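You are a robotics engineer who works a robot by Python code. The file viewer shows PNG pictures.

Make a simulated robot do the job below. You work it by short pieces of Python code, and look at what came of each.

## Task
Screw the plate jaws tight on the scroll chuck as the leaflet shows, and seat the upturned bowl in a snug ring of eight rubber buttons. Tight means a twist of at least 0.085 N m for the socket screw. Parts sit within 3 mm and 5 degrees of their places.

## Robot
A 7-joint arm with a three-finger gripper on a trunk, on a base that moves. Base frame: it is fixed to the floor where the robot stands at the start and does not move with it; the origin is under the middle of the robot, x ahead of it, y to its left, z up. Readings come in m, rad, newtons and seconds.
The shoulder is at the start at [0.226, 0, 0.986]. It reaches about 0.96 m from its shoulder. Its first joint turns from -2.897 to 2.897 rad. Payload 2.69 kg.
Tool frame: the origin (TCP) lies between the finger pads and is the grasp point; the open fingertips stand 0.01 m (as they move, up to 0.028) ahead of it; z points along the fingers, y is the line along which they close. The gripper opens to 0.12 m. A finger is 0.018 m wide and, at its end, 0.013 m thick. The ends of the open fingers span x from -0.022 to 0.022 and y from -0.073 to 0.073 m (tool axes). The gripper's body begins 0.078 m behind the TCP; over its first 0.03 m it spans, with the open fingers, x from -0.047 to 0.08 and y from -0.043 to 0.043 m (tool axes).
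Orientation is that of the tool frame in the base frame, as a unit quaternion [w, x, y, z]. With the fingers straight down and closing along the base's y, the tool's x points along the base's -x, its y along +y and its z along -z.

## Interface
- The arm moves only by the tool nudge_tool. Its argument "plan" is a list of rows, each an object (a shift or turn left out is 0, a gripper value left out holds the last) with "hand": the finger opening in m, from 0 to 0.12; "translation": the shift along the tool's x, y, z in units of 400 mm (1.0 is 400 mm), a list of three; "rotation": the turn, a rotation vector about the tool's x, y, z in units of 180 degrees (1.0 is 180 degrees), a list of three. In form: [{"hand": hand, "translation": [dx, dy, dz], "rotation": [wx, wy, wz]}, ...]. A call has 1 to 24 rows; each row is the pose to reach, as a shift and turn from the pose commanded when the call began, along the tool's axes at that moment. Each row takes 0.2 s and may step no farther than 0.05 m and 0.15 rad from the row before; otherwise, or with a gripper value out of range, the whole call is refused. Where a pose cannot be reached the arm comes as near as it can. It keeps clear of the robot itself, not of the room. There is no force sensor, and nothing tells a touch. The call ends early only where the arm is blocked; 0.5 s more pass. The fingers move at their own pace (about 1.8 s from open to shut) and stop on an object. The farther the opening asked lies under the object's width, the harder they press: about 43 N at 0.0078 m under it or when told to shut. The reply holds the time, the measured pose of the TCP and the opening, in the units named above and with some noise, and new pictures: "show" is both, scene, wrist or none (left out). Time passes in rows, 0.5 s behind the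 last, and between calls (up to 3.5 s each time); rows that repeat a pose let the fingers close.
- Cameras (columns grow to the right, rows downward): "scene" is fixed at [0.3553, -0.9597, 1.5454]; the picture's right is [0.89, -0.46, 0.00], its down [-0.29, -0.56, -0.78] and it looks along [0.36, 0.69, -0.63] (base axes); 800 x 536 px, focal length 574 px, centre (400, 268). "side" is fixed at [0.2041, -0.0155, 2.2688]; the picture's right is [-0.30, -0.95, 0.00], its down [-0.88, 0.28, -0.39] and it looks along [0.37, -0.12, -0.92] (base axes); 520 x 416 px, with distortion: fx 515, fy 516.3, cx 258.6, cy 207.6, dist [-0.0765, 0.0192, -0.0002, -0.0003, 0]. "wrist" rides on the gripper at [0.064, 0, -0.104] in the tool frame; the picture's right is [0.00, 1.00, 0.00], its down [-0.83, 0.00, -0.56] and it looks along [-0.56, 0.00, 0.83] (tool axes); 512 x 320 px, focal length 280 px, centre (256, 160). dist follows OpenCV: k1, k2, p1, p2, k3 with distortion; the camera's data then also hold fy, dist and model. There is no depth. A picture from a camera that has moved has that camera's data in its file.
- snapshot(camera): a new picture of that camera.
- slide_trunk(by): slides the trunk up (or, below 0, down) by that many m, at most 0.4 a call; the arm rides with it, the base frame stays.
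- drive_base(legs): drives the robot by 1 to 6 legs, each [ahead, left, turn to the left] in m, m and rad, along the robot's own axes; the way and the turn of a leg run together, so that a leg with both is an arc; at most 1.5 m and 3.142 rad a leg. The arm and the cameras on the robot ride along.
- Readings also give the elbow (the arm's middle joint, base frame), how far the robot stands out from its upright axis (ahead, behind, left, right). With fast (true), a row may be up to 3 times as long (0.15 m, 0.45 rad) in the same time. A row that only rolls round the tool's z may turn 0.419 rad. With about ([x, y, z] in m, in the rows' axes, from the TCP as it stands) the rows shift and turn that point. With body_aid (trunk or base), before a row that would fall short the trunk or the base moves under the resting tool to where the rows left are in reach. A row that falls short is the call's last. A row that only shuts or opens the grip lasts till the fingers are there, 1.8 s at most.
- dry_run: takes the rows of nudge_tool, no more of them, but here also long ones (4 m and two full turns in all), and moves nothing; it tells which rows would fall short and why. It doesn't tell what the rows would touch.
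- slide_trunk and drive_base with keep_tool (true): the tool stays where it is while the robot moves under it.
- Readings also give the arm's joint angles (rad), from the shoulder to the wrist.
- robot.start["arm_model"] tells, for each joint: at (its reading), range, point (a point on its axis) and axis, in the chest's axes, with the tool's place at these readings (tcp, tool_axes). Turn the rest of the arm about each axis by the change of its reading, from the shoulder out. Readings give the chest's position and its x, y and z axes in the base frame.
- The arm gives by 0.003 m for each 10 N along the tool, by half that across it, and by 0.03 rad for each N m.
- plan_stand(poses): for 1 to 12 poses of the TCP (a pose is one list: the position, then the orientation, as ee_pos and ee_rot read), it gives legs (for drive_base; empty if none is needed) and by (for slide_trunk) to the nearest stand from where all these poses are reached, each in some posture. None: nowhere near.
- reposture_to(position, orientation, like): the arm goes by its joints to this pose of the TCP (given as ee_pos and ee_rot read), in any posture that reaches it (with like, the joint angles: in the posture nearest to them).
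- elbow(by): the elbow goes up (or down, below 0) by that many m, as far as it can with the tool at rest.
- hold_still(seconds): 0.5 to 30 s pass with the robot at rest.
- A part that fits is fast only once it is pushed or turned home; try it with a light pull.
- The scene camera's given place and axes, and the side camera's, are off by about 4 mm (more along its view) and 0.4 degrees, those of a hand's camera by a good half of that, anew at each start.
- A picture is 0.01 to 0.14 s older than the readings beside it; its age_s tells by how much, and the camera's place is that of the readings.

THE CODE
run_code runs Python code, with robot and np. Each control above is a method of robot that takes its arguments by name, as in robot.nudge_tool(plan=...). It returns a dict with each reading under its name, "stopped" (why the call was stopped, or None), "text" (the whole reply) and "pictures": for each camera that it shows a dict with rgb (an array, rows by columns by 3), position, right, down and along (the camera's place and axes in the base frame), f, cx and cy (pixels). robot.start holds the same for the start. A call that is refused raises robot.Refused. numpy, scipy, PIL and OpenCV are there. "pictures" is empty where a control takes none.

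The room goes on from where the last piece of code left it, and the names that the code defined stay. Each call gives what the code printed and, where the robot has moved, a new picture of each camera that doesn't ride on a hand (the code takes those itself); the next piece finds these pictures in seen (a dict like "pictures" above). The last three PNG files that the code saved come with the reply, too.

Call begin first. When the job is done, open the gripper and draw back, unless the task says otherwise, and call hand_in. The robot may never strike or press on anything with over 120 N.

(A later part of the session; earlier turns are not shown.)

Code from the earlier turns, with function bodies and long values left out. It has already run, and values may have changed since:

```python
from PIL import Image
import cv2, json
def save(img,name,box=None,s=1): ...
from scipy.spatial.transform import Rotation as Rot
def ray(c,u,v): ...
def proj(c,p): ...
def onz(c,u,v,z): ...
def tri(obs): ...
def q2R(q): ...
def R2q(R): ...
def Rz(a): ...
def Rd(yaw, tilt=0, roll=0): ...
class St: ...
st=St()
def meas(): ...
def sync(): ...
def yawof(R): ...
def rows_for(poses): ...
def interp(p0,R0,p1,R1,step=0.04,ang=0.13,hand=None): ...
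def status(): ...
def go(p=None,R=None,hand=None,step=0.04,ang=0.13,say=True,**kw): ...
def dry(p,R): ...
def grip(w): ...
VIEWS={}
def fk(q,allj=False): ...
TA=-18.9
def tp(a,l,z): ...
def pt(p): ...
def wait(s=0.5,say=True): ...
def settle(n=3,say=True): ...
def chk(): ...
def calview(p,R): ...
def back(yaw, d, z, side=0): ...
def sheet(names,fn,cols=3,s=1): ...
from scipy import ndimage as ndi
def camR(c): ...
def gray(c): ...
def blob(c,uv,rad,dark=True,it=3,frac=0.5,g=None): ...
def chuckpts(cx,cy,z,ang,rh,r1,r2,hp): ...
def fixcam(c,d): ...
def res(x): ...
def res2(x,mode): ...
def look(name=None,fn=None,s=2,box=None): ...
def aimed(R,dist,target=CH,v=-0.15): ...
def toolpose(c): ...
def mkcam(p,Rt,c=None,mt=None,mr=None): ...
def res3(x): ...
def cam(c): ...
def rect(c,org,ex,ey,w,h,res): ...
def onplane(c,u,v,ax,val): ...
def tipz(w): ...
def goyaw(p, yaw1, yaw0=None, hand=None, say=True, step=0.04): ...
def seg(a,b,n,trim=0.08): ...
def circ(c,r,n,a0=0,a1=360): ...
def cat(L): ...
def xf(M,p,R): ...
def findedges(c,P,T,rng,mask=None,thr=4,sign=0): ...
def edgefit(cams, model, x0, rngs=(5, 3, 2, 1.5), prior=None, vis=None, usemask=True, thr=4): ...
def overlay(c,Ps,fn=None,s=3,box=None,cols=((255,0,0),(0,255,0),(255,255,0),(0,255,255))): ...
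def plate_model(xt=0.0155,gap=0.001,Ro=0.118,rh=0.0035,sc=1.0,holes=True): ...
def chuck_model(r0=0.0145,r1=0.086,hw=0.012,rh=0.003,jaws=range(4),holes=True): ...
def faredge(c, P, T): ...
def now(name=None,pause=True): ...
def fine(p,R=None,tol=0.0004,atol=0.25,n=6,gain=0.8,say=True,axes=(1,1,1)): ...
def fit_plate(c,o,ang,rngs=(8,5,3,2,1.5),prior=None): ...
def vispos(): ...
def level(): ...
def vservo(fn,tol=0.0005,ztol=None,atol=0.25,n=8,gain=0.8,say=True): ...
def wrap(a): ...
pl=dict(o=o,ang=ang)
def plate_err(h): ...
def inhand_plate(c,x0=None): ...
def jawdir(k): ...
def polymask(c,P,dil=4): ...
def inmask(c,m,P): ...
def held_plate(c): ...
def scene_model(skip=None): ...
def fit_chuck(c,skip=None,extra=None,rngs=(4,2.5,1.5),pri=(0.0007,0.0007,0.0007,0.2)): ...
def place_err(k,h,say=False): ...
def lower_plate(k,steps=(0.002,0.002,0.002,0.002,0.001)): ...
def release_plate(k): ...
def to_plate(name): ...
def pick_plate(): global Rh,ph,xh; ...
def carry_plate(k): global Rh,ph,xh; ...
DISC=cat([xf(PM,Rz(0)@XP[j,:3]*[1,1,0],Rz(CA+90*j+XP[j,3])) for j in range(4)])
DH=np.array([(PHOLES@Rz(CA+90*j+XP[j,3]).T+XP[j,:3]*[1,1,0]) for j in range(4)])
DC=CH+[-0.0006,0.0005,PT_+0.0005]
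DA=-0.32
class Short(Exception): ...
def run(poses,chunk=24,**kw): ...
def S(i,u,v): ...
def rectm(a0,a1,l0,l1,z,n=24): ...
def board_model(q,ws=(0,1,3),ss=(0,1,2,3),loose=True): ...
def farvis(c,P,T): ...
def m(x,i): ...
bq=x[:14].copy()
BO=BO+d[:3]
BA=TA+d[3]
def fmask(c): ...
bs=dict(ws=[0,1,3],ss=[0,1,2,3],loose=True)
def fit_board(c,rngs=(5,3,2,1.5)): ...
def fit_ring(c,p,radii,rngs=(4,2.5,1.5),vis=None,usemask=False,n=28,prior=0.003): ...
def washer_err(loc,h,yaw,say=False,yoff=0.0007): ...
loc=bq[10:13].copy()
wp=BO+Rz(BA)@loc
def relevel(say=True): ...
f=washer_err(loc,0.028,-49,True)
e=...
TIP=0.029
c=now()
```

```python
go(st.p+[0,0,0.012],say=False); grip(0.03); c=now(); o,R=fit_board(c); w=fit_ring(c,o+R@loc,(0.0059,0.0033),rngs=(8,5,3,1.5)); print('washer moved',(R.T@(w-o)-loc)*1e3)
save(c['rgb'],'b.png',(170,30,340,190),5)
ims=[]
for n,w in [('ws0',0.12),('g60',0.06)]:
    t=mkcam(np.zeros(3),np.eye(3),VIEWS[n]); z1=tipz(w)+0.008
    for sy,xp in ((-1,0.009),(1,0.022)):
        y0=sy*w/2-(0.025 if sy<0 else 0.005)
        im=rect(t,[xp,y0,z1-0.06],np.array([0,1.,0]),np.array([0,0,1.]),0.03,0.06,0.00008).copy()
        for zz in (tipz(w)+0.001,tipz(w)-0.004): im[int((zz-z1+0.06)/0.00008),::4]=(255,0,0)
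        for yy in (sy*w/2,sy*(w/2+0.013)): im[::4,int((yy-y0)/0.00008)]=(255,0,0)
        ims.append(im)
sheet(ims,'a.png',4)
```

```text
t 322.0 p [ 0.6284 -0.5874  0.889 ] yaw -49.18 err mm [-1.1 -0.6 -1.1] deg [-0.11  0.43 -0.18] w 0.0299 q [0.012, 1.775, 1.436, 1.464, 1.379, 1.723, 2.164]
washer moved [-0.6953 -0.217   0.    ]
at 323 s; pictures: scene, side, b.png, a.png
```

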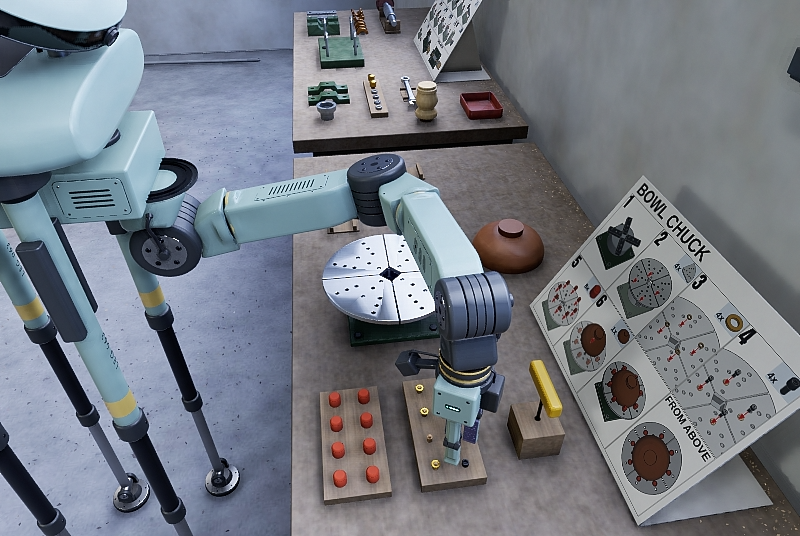

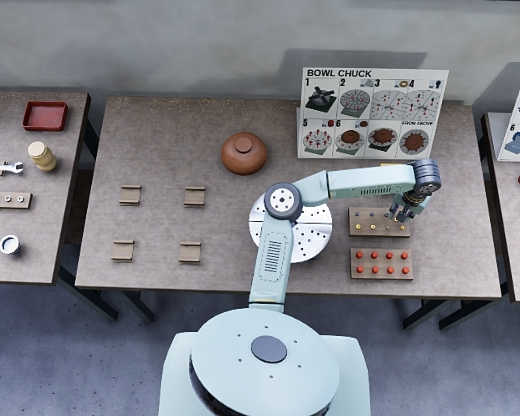

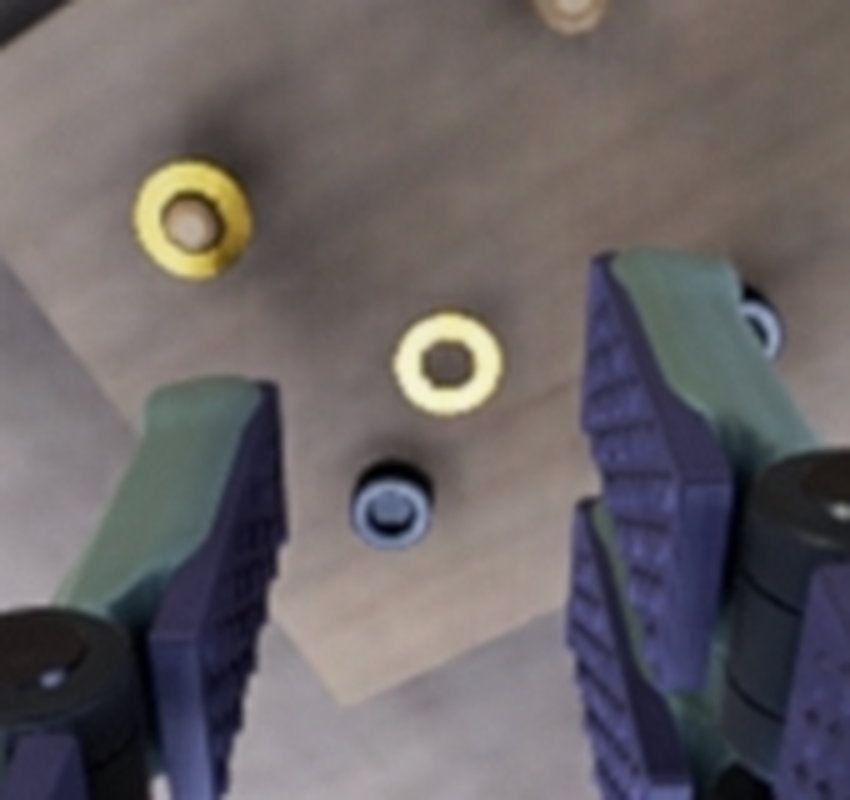

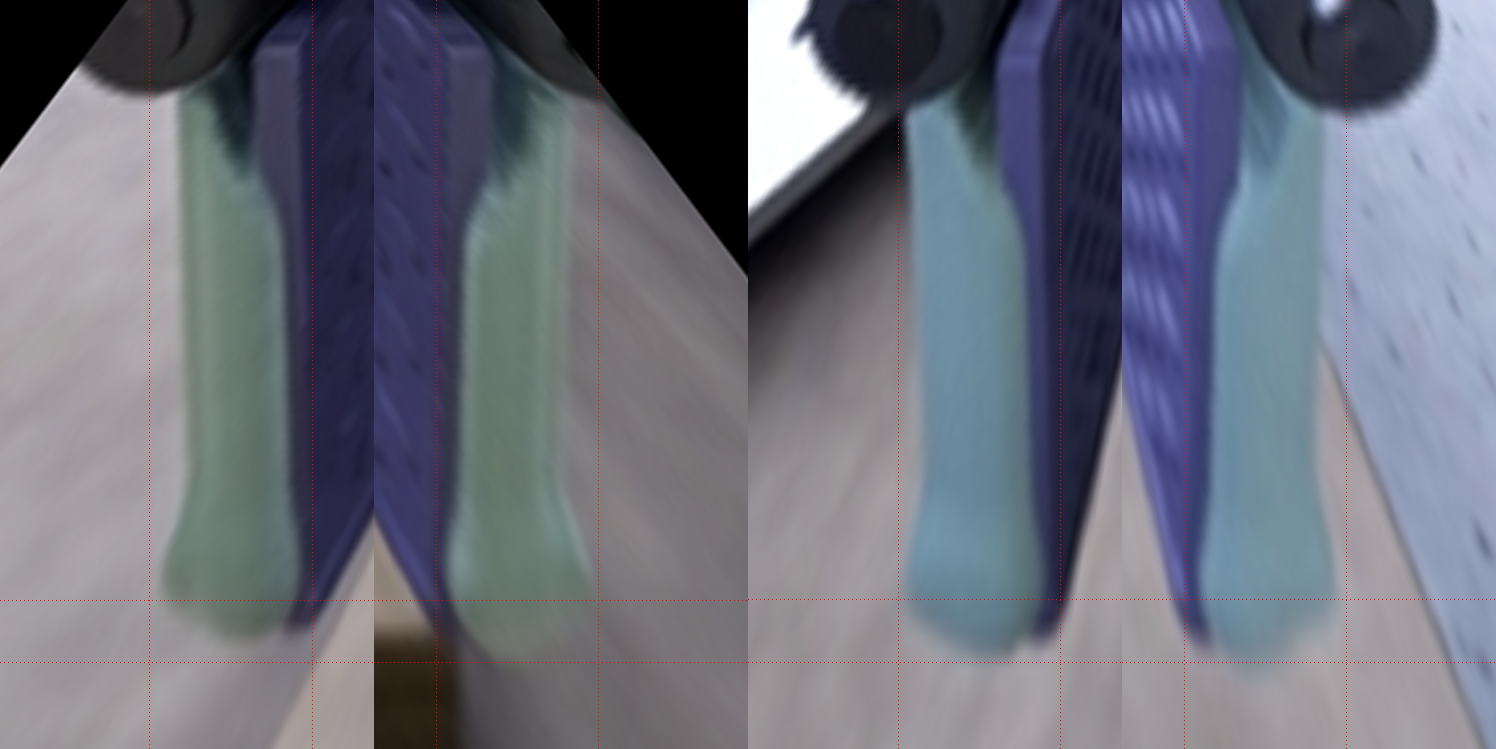

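```python
loc=R.T@(w-o); bq[10:12]=loc[:2]
WZ=0.0245
def post(i): return np.array([bq[3],(1.5-i)*bq[13],bq[5]])
def inhand_washer(c,z=None,x0=(0,0.0007)):
    t=mkcam(np.zeros(3),np.eye(3),c); z=WZ if z is None else z
    q=fit_ring(t,np.array([x0[0],x0[1],z]),(0.0059,0.0033),rngs=(4,2.5,1.5)); return q
def pick_washer(i,yaw=TA+90):
    global WH
    wp=BO+Rz(BA)@post(i)
    if st.p[2]<0.9: go([*st.p[:2],0.90],say=False)
    goyaw([*wp[:2],st.p[2]],yaw,hand=0.02,say=False); go([*wp[:2],0.888],step=0.02,say=False); relevel()
    vservo(washer_err(post(i),WZ+0.008,yaw),tol=0.0008,ztol=0.0015)
    vservo(washer_err(post(i),WZ,yaw,True),tol=0.0005,ztol=0.0005,gain=0.6)
    c=pl['c']; z=(c['R'].T@(pl['w']-c['p']))[2]
    grip(0.014); grip(0.004); c=now(); a=inhand_washer(c,z); im1=c['rgb'][80:170,206:306]
    go(st.p+[0,0,0.012],step=0.003); c=now(); WH=inhand_washer(c,z); print('washer in hand',a*1e3,WH*1e3,fit_ring.info)
    sheet([im1,c['rgb'][80:170,206:306]],'a.png',2,7); bs['ws'].remove(i)
pick_washer(3)
```

```text
lean [-0.02 -0.47 -0.  ] -> [-0.06 -0.44 -0.  ]
servo 1 left mm [-0.68  0.24  0.03] deg 0.00 (140, 0.12)
board [ 0.8  0.2 -0.5] washer vs model [0.2 0.  0. ] err [-0.68  0.23 -7.95] TCP over board 42.17 cmd 0.8804 (140, 0.12) (56, 0.13)
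board [ 0.5  0.9 -1.3] washer vs model [0.1 0.  0. ] err [-0.44  0.22 -1.58] TCP over board 35.80 cmd 0.8724 (138, 0.14) (56, 0.13)
board [ 0.9 -0.1 -0.9] washer vs model [ 0.1 -0.   0. ] err [-0.37 -1.1   0.03] TCP over board 34.19 cmd 0.8715 (137, 0.11) (56, 0.13)
board [ 0.9 -0.5 -0.4] washer vs model [ 0.1 -0.   0. ] err [-0.03 -0.23  0.07] TCP over board 34.14 cmd 0.8715 (137, 0.13) (56, 0.16)
servo 3 left mm [-0.03 -0.23  0.07] deg 0.00 (137, 0.13)
t 330.7 p [ 0.5986 -0.5887  0.8706] yaw 71.20 err mm [ 1.2 -1.1 -0.9] deg [-0.23  0.33  0.09] w 0.0138 q [0.016, 1.897, 1.593, 1.548, 1.246, 1.553, 0.01]
t 331.5 p [ 0.5985 -0.5888  0.8706] yaw 71.20 err mm [ 1.1 -1.2 -0.9] deg [-0.23  0.33  0.09] w 0.0088 q [0.016, 1.895, 1.593, 1.546, 1.246, 1.553, 0.01]
t 333.3 p [ 0.597  -0.5885  0.883 ] yaw 71.20 err mm [-0.4 -0.9 -0.5] deg [-0.23  0.33  0.09] w 0.0088 q [0.019, 1.911, 1.58, 1.536, 1.232, 1.571, 0.014]
washer in hand [-0.6656  0.8618 24.4255] [-0.7089  0.8274 24.4255] (56, 0.22)
at 334 s; pictures: scene, side, a.png
```

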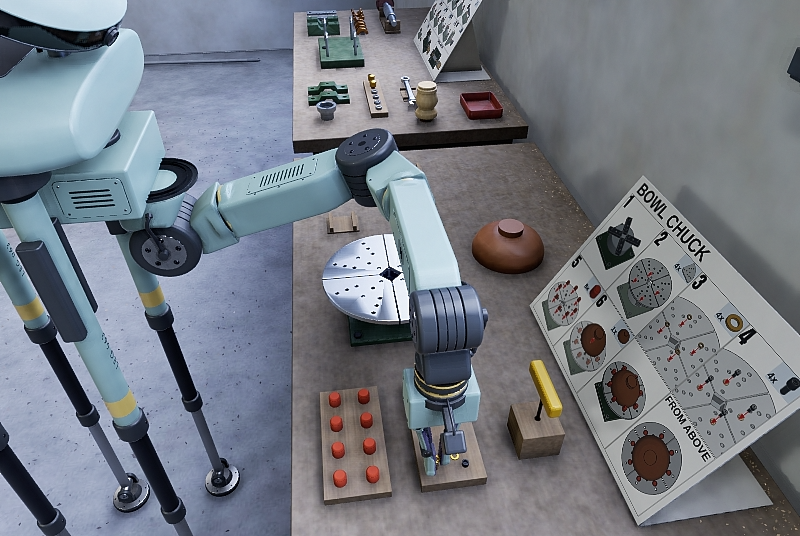

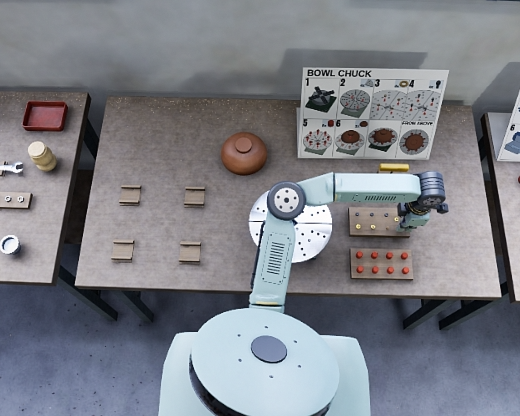

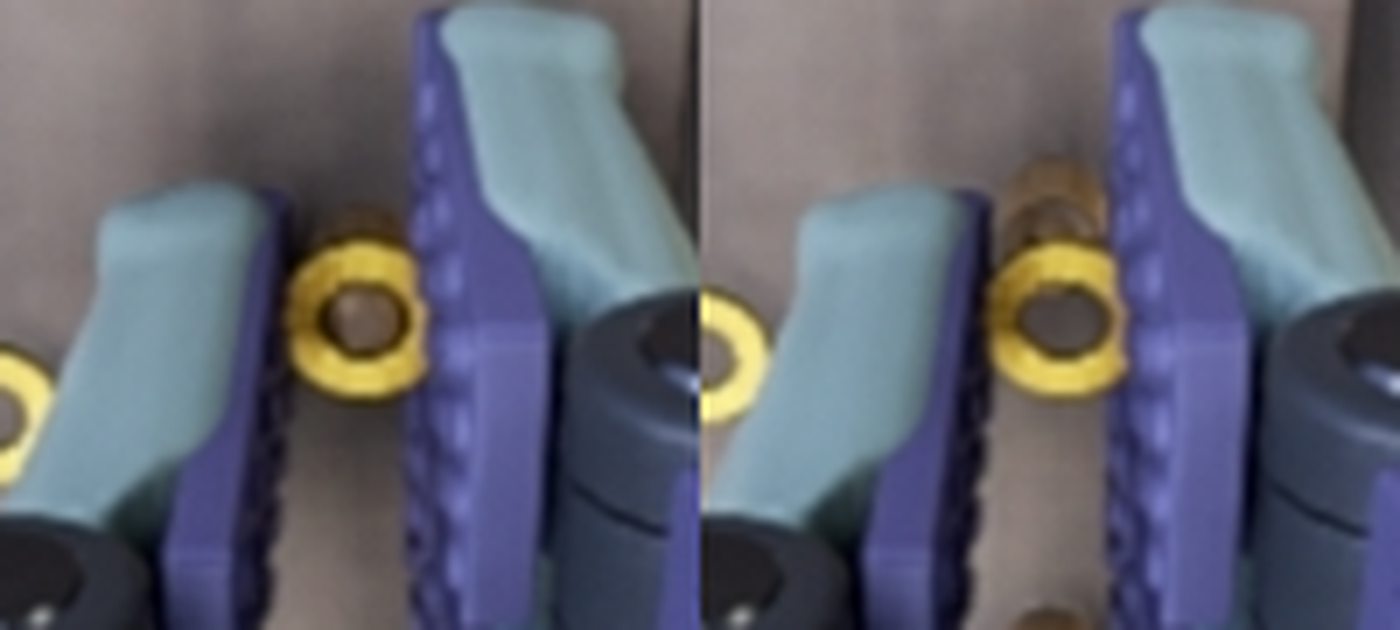

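```python
obst=[]   # (point, radius) things standing on the disc that hide its edges
def fit_disc(c,rngs=(5,3,2,1.5),extra=None):
    m=np.zeros((320,512),bool) if extra is None else extra.copy()
    for p,r_,h in obst:
        P=circ(DC+p,r_,12)[0]; m|=polymask(c,np.concatenate([P,P+[0,0,h]]),3)
    x=edgefit([c],lambda x,i: xf(DISC,x[:3],Rz(x[3])),list(DC)+[DA],rngs=rngs,vis=lambda c,P,T: ~inmask(c,m,P),prior=[0.0008,0.0008,0.0008,0.25])
    pl.update(c=c,show=[xf(DISC,x[:3],Rz(x[3]))[0]]); return x[:3],Rz(x[3])
def put_err(loc,held,h,say=False,rad=0.008):
    # bring the held point (tool frame) to h above the disc point loc
    def fn():
        c=now(pause=False); hp=c['p']+c['R']@held
        o,R=fit_disc(c,extra=polymask(c,circ(hp,rad,12)[0],2)); e=o+R@loc+[0,0,h]-hp; pl['o']=o; pl['R']=R
        if say: print('disc',np.round((o-DC)*1e3,1),'err',np.round(e*1e3,2),'TCP over disc %.2f'%((c['p'][2]-o[2])*1e3),'cmd %.4f'%st.p[2],edgefit.info)
        return e,0.
    return fn
def carry_washer(j):
    global WH
    tg_=DC+Rz(DA)@DH[j,1]
    go([*st.p[:2],0.975],say=False); go([*tg_[:2],0.975],say=False); go([*tg_[:2],0.955],step=0.01,say=False); relevel()
    c=now(); WH=inhand_washer(c,WH[2],WH[:2]); print(WH*1e3,fit_ring.info)
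    vservo(put_err(DH[j,1],WH,0.016,False),tol=0.001,ztol=0.002)
    c=pl['c']; q=pl['o']+pl['R']@DH[j,1]; overlay(c,pl['show'],'a.png',3)
WH=inhand_washer(now(),0.024); carry_washer(3)
```

```text
lean [-0.25 -0.03 -0.  ] -> [-0.22 -0.02 -0.  ]
[-0.4065  0.882  24.    ] (54, 0.41)
servo 3 left mm [-0.24 -0.24  0.41] deg 0.00 (621, 0.34)
at 341 s; pictures: scene, side, a.png
```

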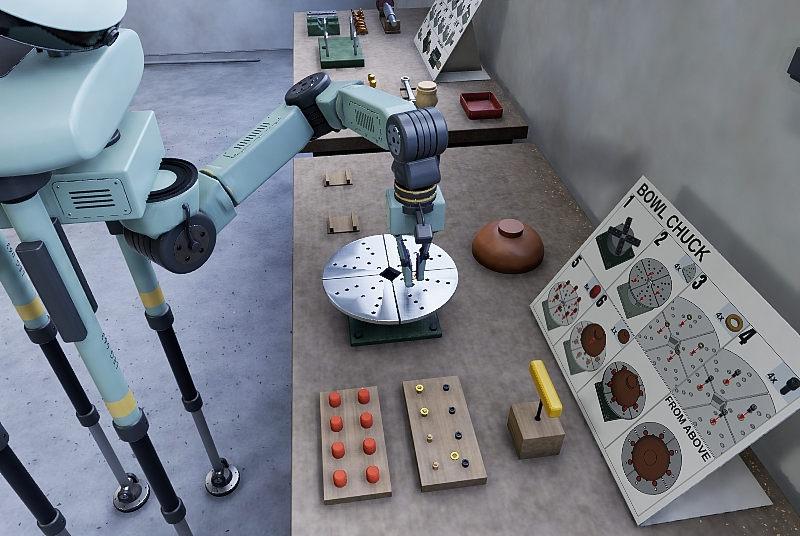

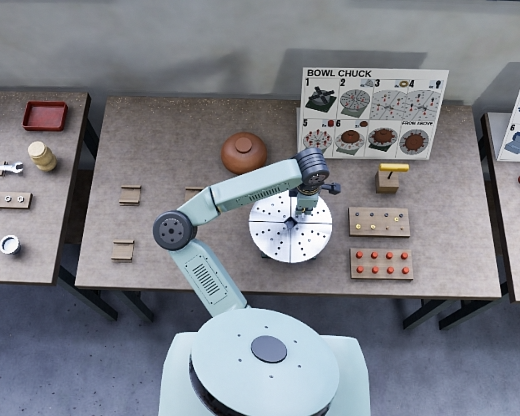

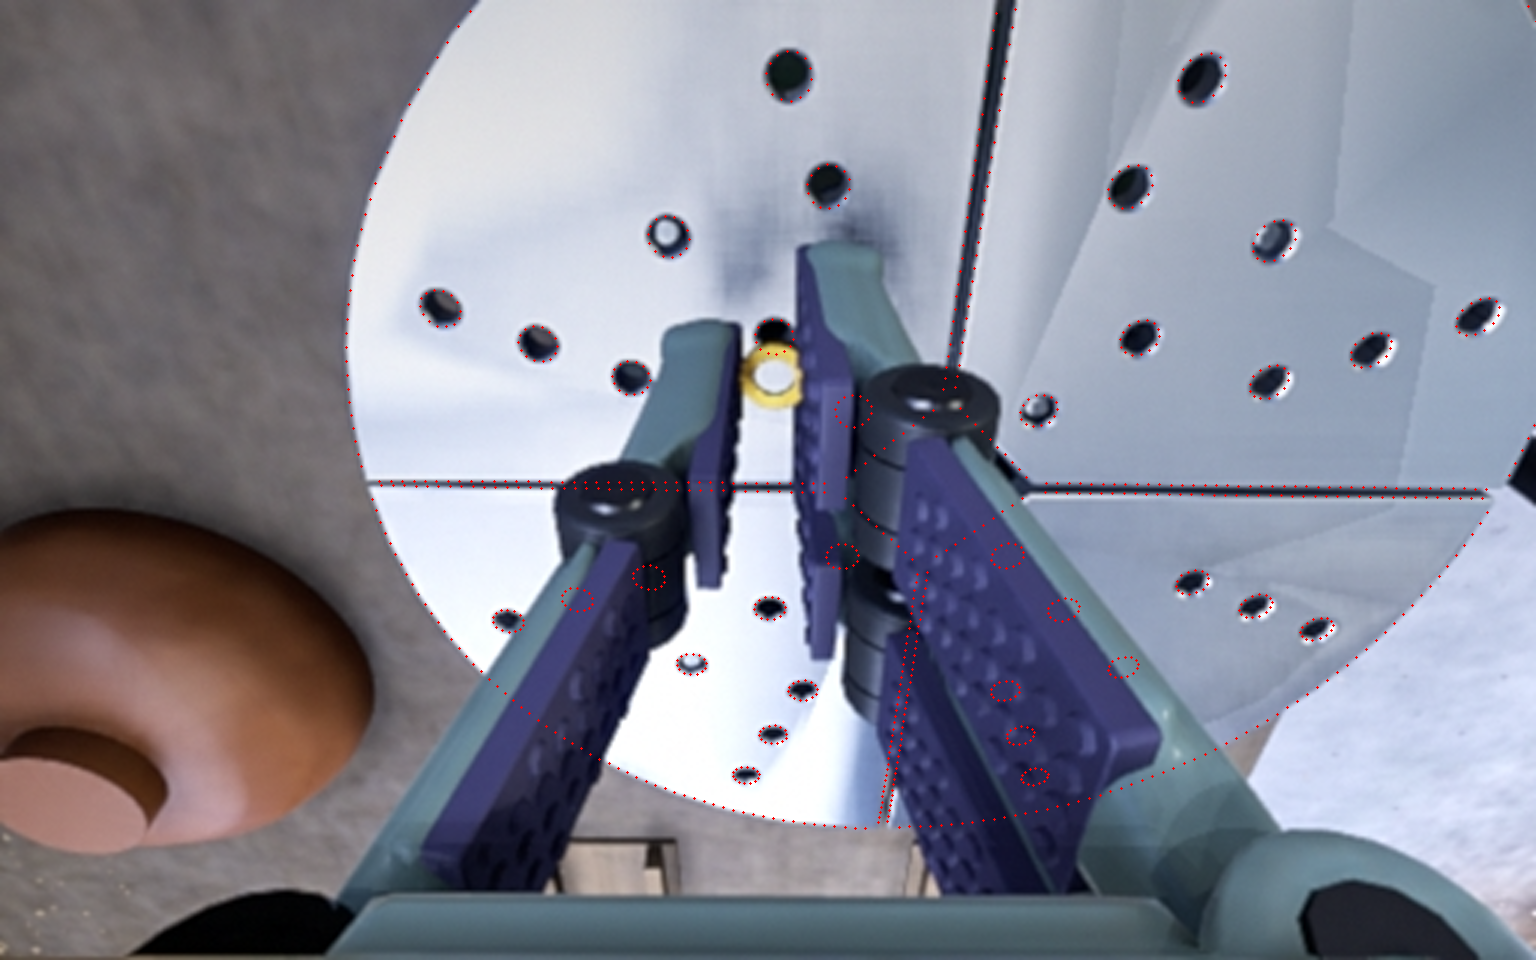

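```python
WPOS={}
def see_washer(j,c,guess=None):
    o,R=fit_disc(c); g=o+R@DH[j,1]+[0,0,0.0016]
    im=c['rgb'].astype(float); ye=(im[...,0]-im[...,2]>35)&(im[...,1]-im[...,2]>25); u,v=proj(c,g)
    Y,X=np.mgrid[:320,:512]; ye&=np.hypot(X-u,Y-v)<26
    if ye.sum()<30: print('washer not seen',ye.sum()); return None
    g2=onz(c,X[ye].mean()+0.5,Y[ye].mean()+0.5,g[2])
    q=fit_ring(c,g2,(0.0059,0.0033),rngs=(3,2,1.5)); d=R.T@(q-g); WPOS[j]=DH[j,1]+d
    print('washer',j,'off the hole by mm',np.round(d*1e3,2),'colour centroid',np.round((g2-g)*1e3,2),fit_ring.info)
    return overlay(c,[fit_ring.pts,circ(g,0.0035,16)[0]],None,8,(u-30,v-30,u+30,v+30))[:470,:470]
def drop_washer(j):
    h=0.0292-WH[2]
    vservo(put_err(DH[j,1],WH,h+0.002,False),tol=0.0007,ztol=0.001)
    for t in range(2):
        e=vservo(put_err(DH[j,1],WH,h,True),tol=0.00035,ztol=0.0006,gain=0.5,n=10)
        if np.linalg.norm(e[0][:2])<0.00045: break
    else: print('not centred'); return
    im0=cv2.resize(pl['c']['rgb'][95:154,227:286],(470,470),interpolation=cv2.INTER_CUBIC)
    grip(0.018); c=now(); obst.append((DH[j,1],0.008,0.008)); im1=see_washer(j,c)
    go(st.p+[0,0,0.008],step=0.004,say=False); go(st.p+[0,0,0.012],hand=0.03,say=False); c=now(); im2=see_washer(j,c)
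    sheet([i for i in (im0,im1,im2) if i is not None],'a.png',3)
drop_washer(3)
```

```text
servo 1 left mm [-0.25 -0.18 -0.47] deg 0.00 (609, 0.33)
disc [-0.5  0.7 -0.5] err [-0.24 -0.18 -2.44] TCP over disc 31.64 cmd 0.9429 (608, 0.33)
disc [-0.  -1.  -0.3] err [-0.12 -0.21 -1.42] TCP over disc 30.62 cmd 0.9417 (609, 0.36)
disc [ 0.2 -0.5 -0.7] err [ 0.34  0.59 -1.42] TCP over disc 30.62 cmd 0.9410 (607, 0.37)
disc [ 0.2 -0.2 -0.1] err [ 0.32  0.7  -0.49] TCP over disc 29.69 cmd 0.9403 (606, 0.34)
disc [ 0.3 -0.6 -0.9] err [-0.29 -0.57  0.25] TCP over disc 28.95 cmd 0.9401 (610, 0.37)
disc [ 0.3 -0.7 -1. ] err [-0.34 -0.62  0.1 ] TCP over disc 29.10 cmd 0.9402 (605, 0.35)
disc [ 0.3 -0.7 -1. ] err [-0.36 -0.61  0.09] TCP over disc 29.11 cmd 0.9402 (609, 0.35)
disc [0.  0.2 0.1] err [0.08 0.23 0.11] TCP over disc 29.09 cmd 0.9403 (609, 0.35)
servo 7 left mm [0.08 0.23 0.11] deg 0.00 (609, 0.35)
t 345.0 p [ 0.7103 -0.308   0.9395] yaw 71.19 err mm [ 0.2 -0.3 -0.8] deg [-0.05  0.77  0.09] w 0.0183 q [-0.812, 1.841, 1.225, 1.993, 1.171, 1.756, 0.298]
washer 3 off the hole by mm [-0.89 -0.79  0.  ] colour centroid [-0.76 -1.05  0.  ] (56, 0.35)
washer 3 off the hole by mm [-0.84 -0.8   0.  ] colour centroid [-0.81 -1.    0.  ] (56, 0.33)
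at 348 s; pictures: scene, side, a.png
```

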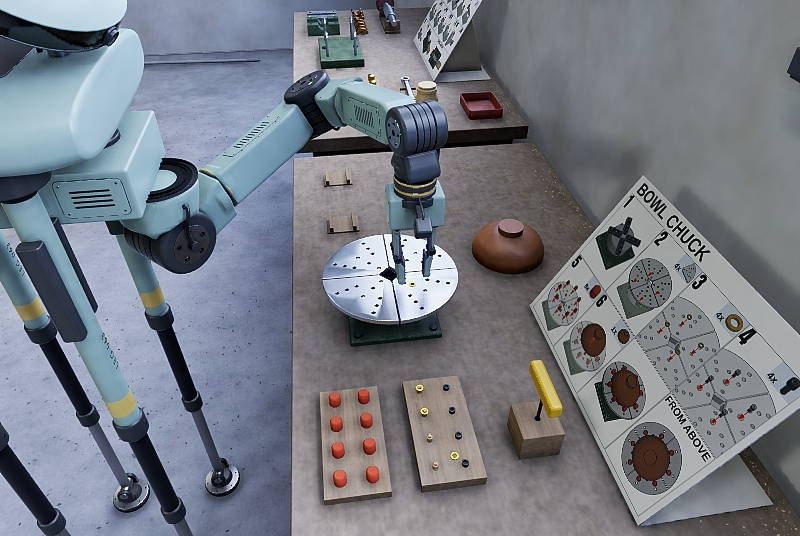

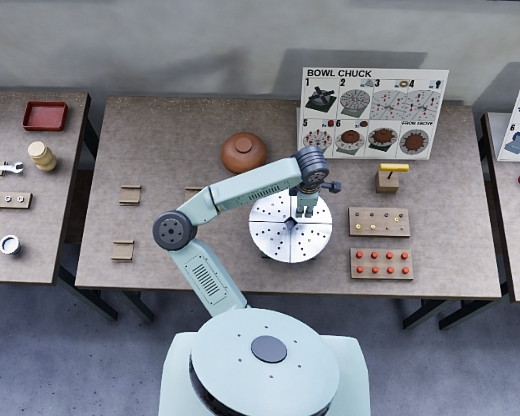

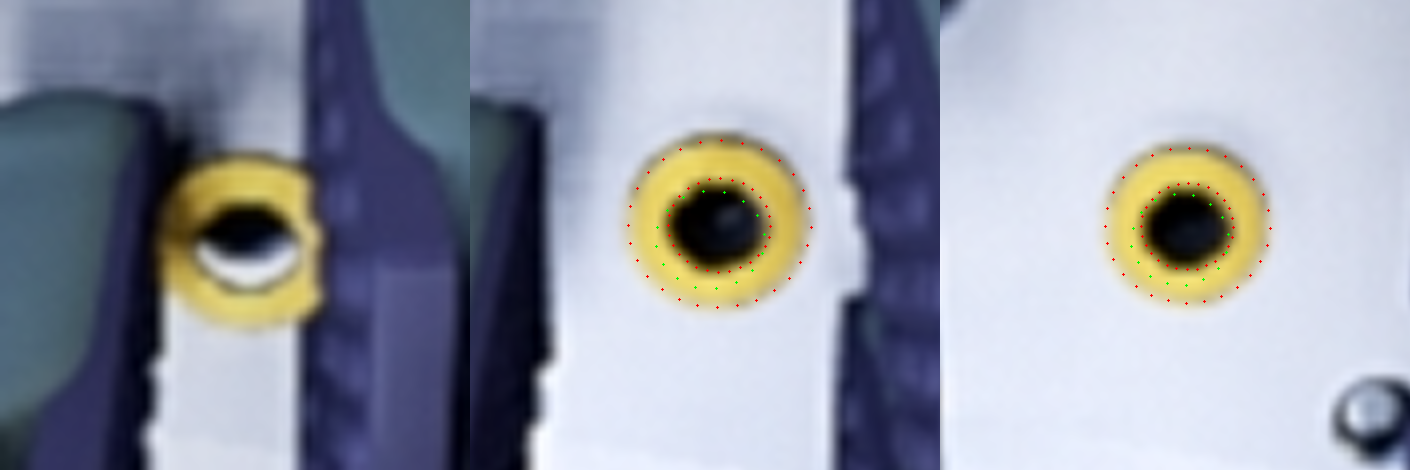

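```python
ims=[]; tg_=DC+Rz(DA)@DH[3,1]
for y in (TA+180,TA+260,TA):
    goyaw([*(tg_-Rd(y)[:,0]*0.03)[:2],0.96],y,say=False); c=now(); ims.append(see_washer(3,c))
sheet(ims,'a.png',3)
```

```text
washer 3 off the hole by mm [-0.86 -0.82  0.  ] colour centroid [-0.44 -0.8   0.  ] (56, 0.24)
washer 3 off the hole by mm [-0.99 -0.85  0.  ] colour centroid [-0.54 -0.52  0.  ] (56, 0.27)
washer 3 off the hole by mm [-0.77 -0.71  0.  ] colour centroid [-1.02 -0.52  0.  ] (56, 0.27)
at 363 s; pictures: scene, side, a.png
```

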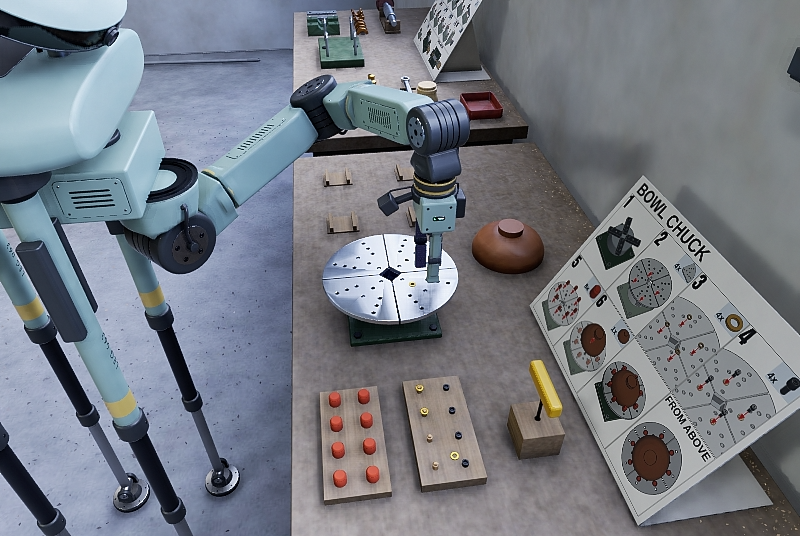

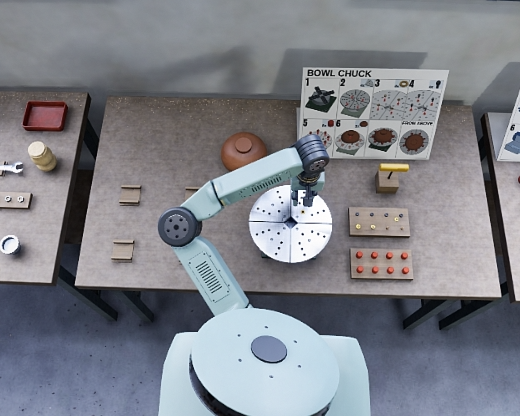

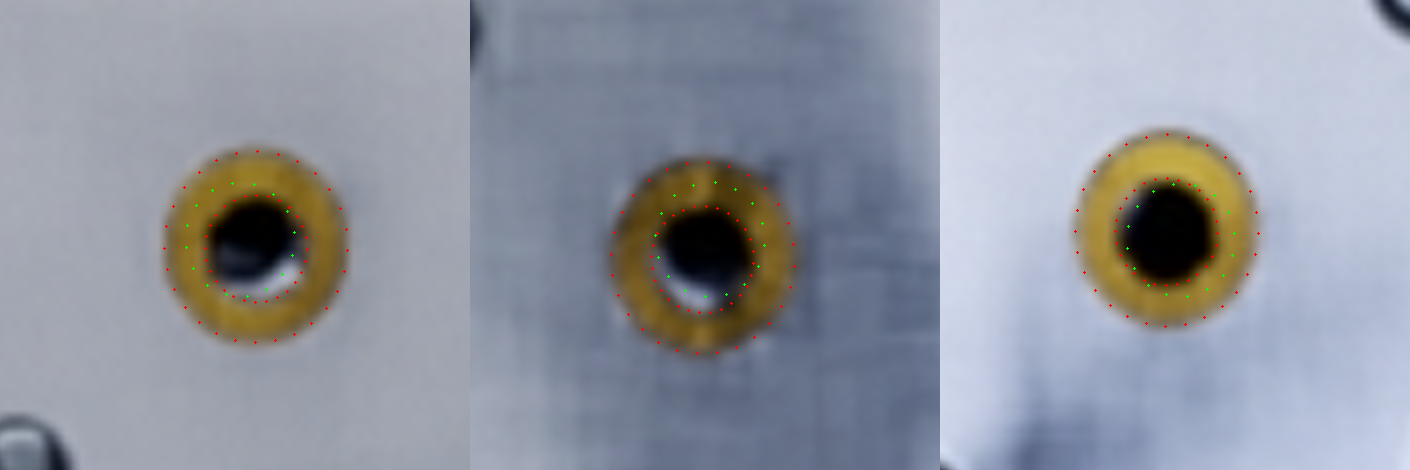

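```python
go([*st.p[:2],0.975],say=False)
pick_washer(1); print(st.r['gripper_width'])
if abs(st.r['gripper_width']-0.0088)<0.001:
    WH=inhand_washer(now(),WH[2]-0.0004); carry_washer(2); WH=WH+[0.0005,0.0003,0]; drop_washer(2)
```

```text
lean [-0.33 -0.33 -0.  ] -> [ 0.34 -0.17  0.  ]
servo 1 left mm [ 0.73 -0.16  0.46] deg 0.00 (111, 0.13)
board [ 0.7  0.  -0.9] washer vs model [ 0.  -0.1  0. ] err [ 0.72 -0.17 -7.53] TCP over board 41.75 cmd 0.8785 (111, 0.11) (56, 0.18)
board [-0.3  0.4 -0.7] washer vs model [-0.  0.  0.] err [-2.12  0.05  1.05] TCP over board 33.17 cmd 0.8709 (114, 0.14) (56, 0.23)
board [ 0.5  0.1 -0.8] washer vs model [ 0.  -0.1  0. ] err [ 0.23  0.03 -0.18] TCP over board 34.40 cmd 0.8716 (112, 0.13) (56, 0.22)
servo 2 left mm [ 0.23  0.03 -0.18] deg 0.00 (112, 0.13)
t 370.2 p [ 0.6262 -0.5047  0.8709] yaw 71.04 err mm [ 0.2 -0.  -0.7] deg [-0.12  0.41 -0.07] w 0.014 q [-0.243, 1.869, 1.499, 1.789, 1.264, 1.567, 0.012]
t 371.0 p [ 0.6262 -0.5047  0.8709] yaw 71.04 err mm [ 0.2 -0.  -0.7] deg [-0.12  0.41 -0.07] w 0.0096 q [-0.243, 1.869, 1.499, 1.789, 1.264, 1.567, 0.012]
t 372.8 p [ 0.6252 -0.5057  0.8812] yaw 71.04 err mm [-0.8 -1.  -2.4] deg [-0.22  0.34 -0.07] w 0.0093 q [-0.241, 1.881, 1.484, 1.78, 1.248, 1.581, 0.014]
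washer in hand [-0.884   0.8316 24.6821] [-0.9009  0.819  24.6821] (54, 0.19)
0.0093
lean [ 0.29 -0.23  0.  ] -> [ 0.   -0.15  0.  ]
[-0.4482  0.9033 24.2821] (55, 0.36)
servo 1 left mm [-0.27  0.6  -0.61] deg 0.00 (644, 0.27)
servo 1 left mm [-0.37 -0.33  0.16] deg 0.00 (646, 0.26)
disc [ 0.1 -0.3 -0.3] err [-0.38 -0.34 -1.83] TCP over disc 31.03 cmd 0.9410 (642, 0.25)
disc [ 0.6 -1.1 -0.5] err [-0.36 -0.23 -0.82] TCP over disc 30.02 cmd 0.9401 (648, 0.25)
disc [ 0.3  0.7 -0.4] err [-1.2   0.17 -0.85] TCP over disc 30.05 cmd 0.9397 (653, 0.26)
disc [ 0.2  0.1 -0.7] err [-0.33 -0.2   0.21] TCP over disc 28.99 cmd 0.9392 (646, 0.25)
disc [ 0.2  0.1 -0.6] err [-0.35 -0.24  0.23] TCP over disc 28.97 cmd 0.9394 (648, 0.26)
disc [-0.2  0.1 -0.4] err [-0.67  0.67  0.2 ] TCP over disc 29.00 cmd 0.9395 (653, 0.26)
disc [-0.2 -0.  -0.4] err [-0.58  0.51  0.15] TCP over disc 29.05 cmd 0.9396 (643, 0.25)
disc [-0.3 -0.5 -1.5] err [0.33 0.07 0.22] TCP over disc 28.98 cmd 0.9396 (639, 0.27)
servo 7 left mm [0.33 0.07 0.22] deg 0.00 (639, 0.27)
t 383.9 p [ 0.646  -0.2866  0.937 ] yaw 71.04 err mm [-0.1 -1.4 -2.6] deg [ 0.1   0.35 -0.06] w 0.0184 q [-0.871, 1.831, 1.136, 2.194, 1.1, 1.754, 0.145]
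washer 2 off the hole by mm [0.25 0.28 0.  ] colour centroid [ 0.31 -0.06  0.  ] (56, 0.29)
washer 2 off the hole by mm [0.33 0.13 0.  ] colour centroid [ 0.3  -0.13  0.  ] (56, 0.29)
at 387 s; pictures: scene, side, a.png
```

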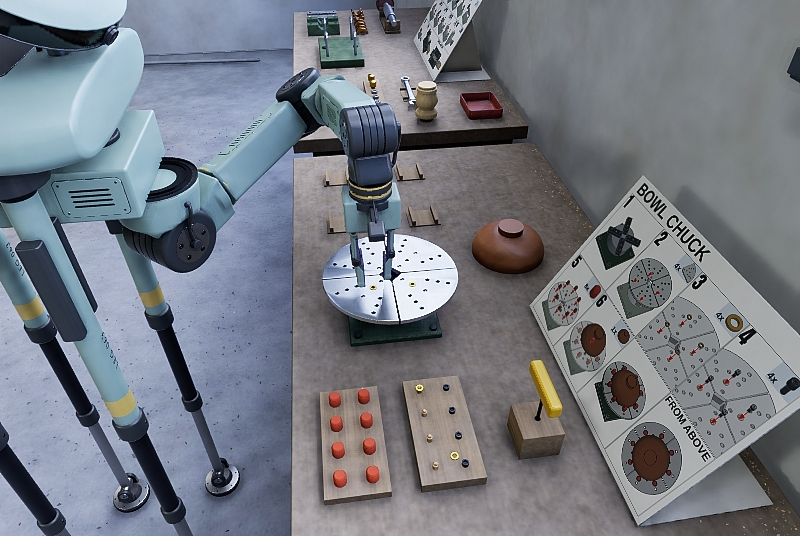

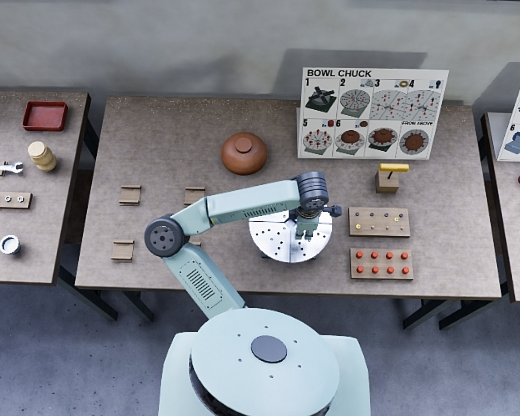

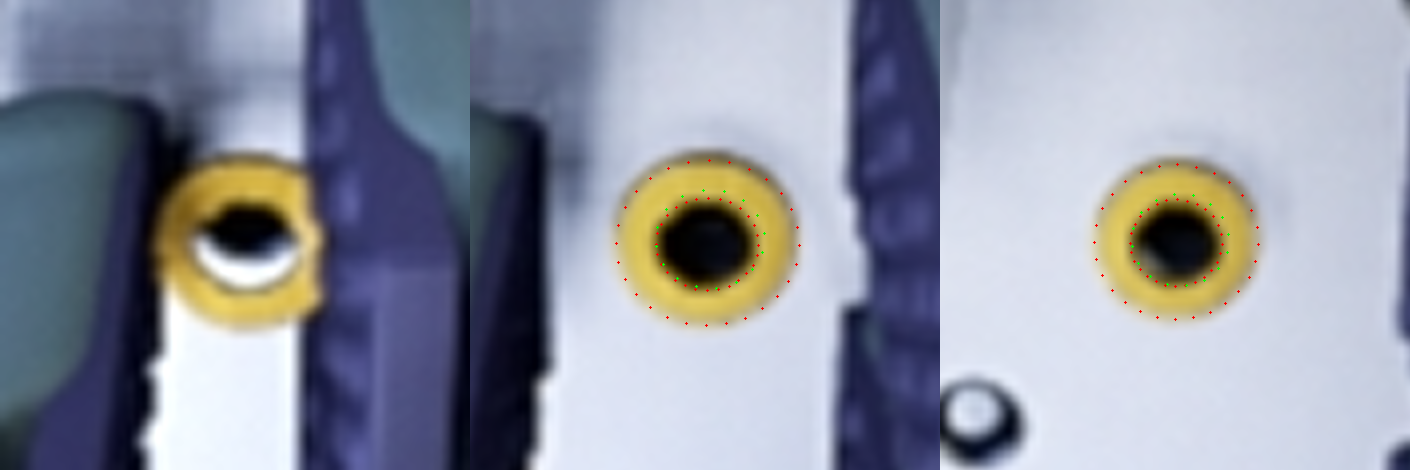

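```python
go([*st.p[:2],0.975],say=False)
pick_washer(0); print(st.r['gripper_width'])
if abs(st.r['gripper_width']-0.009)<0.001:
    WH=inhand_washer(now(),WH[2]-0.0004); carry_washer(1); WH=WH+[0.0004,0.0001,0]; drop_washer(1)
```

```text
lean [-0.34 -0.46 -0.  ] -> [-0.07 -0.16 -0.  ]
servo 3 left mm [-0.19 -0.39  0.35] deg 0.00 (83, 0.12)
board [ 0.1 -0.5  0. ] washer vs model [ 0.  -0.1  0. ] err [-0.19 -0.39 -7.66] TCP over board 41.88 cmd 0.8792 (83, 0.12) (56, 0.14)
board [-0.1  0.3  0.2] washer vs model [0.1 0.1 0. ] err [0.48 0.96 0.91] TCP over board 33.31 cmd 0.8716 (82, 0.11) (56, 0.21)
board [-0.1  0.4  0. ] washer vs model [0. 0. 0.] err [0.16 0.79 0.24] TCP over board 33.99 cmd 0.8721 (82, 0.12) (56, 0.19)
board [ 0.1 -0.1 -0.4] washer vs model [0. 0. 0.] err [0.04 0.78 0.25] TCP over board 33.98 cmd 0.8722 (84, 0.1) (56, 0.2)
board [ 1.1 -0.9  0.6] washer vs model [0. 0. 0.] err [ 0.47 -0.56  0.32] TCP over board 33.91 cmd 0.8724 (80, 0.14) (56, 0.25)
board [ 0.6  0.2 -0.6] washer vs model [0.1 0.  0. ] err [-0.36 -0.16 -1.24] TCP over board 35.46 cmd 0.8726 (82, 0.14) (56, 0.18)
board [-0.2  0.2 -0.1] washer vs model [0.  0.1 0. ] err [-0.02 -0.3  -0.19] TCP over board 34.42 cmd 0.8718 (82, 0.14) (56, 0.21)
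servo 6 left mm [-0.02 -0.3  -0.19] deg 0.00 (82, 0.14)
t 395.6 p [ 0.6398 -0.4624  0.8713] yaw 71.20 err mm [-0.  -0.7 -0.5] deg [0.27 0.37 0.1 ] w 0.0143 q [-0.365, 1.864, 1.468, 1.883, 1.26, 1.574, 0.033]
t 396.7 p [ 0.6397 -0.4626  0.8712] yaw 71.20 err mm [-0.1 -0.9 -0.6] deg [0.27 0.37 0.1 ] w 0.0093 q [-0.365, 1.864, 1.468, 1.883, 1.26, 1.574, 0.033]
t 398.5 p [ 0.6423 -0.4619  0.8826] yaw 71.20 err mm [ 2.5 -0.2 -1.2] deg [0.27 0.37 0.1 ] w 0.0093 q [-0.37, 1.878, 1.449, 1.874, 1.241, 1.592, 0.042]
washer in hand [-0.8593  0.8238 24.6942] [-0.9343  0.7852 24.6942] (56, 0.2)
0.0093
lean [ 0.06 -0.04  0.  ] -> [ 0.06 -0.04  0.  ]
[-0.5305  0.8723 24.2942] (55, 0.27)
servo 2 left mm [0.28 0.59 0.3 ] deg 0.00 (502, 0.29)
servo 1 left mm [0.3  0.22 0.1 ] deg 0.00 (480, 0.31)
disc [ 0.2  0.8 -0.4] err [ 0.31  0.21 -1.9 ] TCP over disc 31.11 cmd 0.9411 (484, 0.32)
disc [-0.3  0.3 -0.8] err [ 0.37 -0.37 -1.38] TCP over disc 30.58 cmd 0.9401 (484, 0.31)
disc [ 1.   0.4 -0.7] err [-0.12 -1.19  0.14] TCP over disc 29.06 cmd 0.9394 (489, 0.33)
disc [ 1.5 -0.4 -0.2] err [ 0.21 -0.49  0.11] TCP over disc 29.09 cmd 0.9395 (495, 0.33)
disc [ 1.5 -0.4 -0.2] err [ 0.29 -0.42  0.14] TCP over disc 29.06 cmd 0.9395 (485, 0.32)
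disc [ 0.1  0.5 -0.6] err [-0.61  0.01 -0.83] TCP over disc 30.03 cmd 0.9396 (480, 0.32)
disc [ 0.2  0.6 -0.6] err [-0.58  0.07 -0.91] TCP over disc 30.11 cmd 0.9392 (478, 0.32)
disc [ 1.3  0.5 -1.1] err [-0.59 -0.01  0.22] TCP over disc 28.98 cmd 0.9387 (475, 0.33)
disc [ 1.3  0.5 -1.1] err [-0.57 -0.03  0.23] TCP over disc 28.97 cmd 0.9388 (479, 0.33)
disc [ 0.2  0.1 -0.7] err [ 0.28 -0.45  1.16] TCP over disc 28.03 cmd 0.9390 (479, 0.28)
disc [ 0.2  0.1 -0.6] err [ 0.28 -0.45  1.2 ] TCP over disc 28.00 cmd 0.9395 (479, 0.3)
servo 10 left mm [ 0.28 -0.45  1.2 ] deg 0.00 (479, 0.3)
disc [ 0.2  0.1 -0.6] err [ 0.28 -0.45  1.2 ] TCP over disc 28.00 cmd 0.9395 (476, 0.3)
disc [ 0.2 -0.1 -0.9] err [0.7  0.4  0.22] TCP over disc 28.98 cmd 0.9401 (482, 0.33)
disc [-0.   0.8 -0.7] err [ 0.32 -0.45  0.16] TCP over disc 29.04 cmd 0.9403 (481, 0.32)
disc [ 0.1  0.9 -0. ] err [ 0.27 -0.51 -0.82] TCP over disc 30.02 cmd 0.9403 (470, 0.31)
disc [ 1.  -0.1 -0.8] err [-0.62 -0.03 -0.89] TCP over disc 30.09 cmd 0.9399 (493, 0.32)
disc [ 0.6 -0.  -0.4] err [0.61 0.38 0.17] TCP over disc 29.03 cmd 0.9395 (481, 0.3)
disc [ 0.6  0.  -0.4] err [0.62 0.4  0.21] TCP over disc 28.99 cmd 0.9396 (491, 0.3)
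disc [-0.1  0.4 -0.2] err [-0.19  0.84  0.2 ] TCP over disc 29.00 cmd 0.9397 (483, 0.35)
disc [ 0.4 -0.5 -0.6] err [-0.73 -0.03 -0.8 ] TCP over disc 30.00 cmd 0.9398 (479, 0.32)
disc [ 0.4 -0.6 -0.7] err [-0.72  0.01 -0.88] TCP over disc 30.08 cmd 0.9394 (492, 0.3)
disc [ 1.4  0.4 -0.8] err [-0.69 -0.04  0.74] TCP over disc 28.46 cmd 0.9389 (481, 0.35)
servo 10 left mm [-0.69 -0.04  0.74] deg 0.00 (481, 0.35)
not centred
at 414 s; pictures: scene, side, a.png
```

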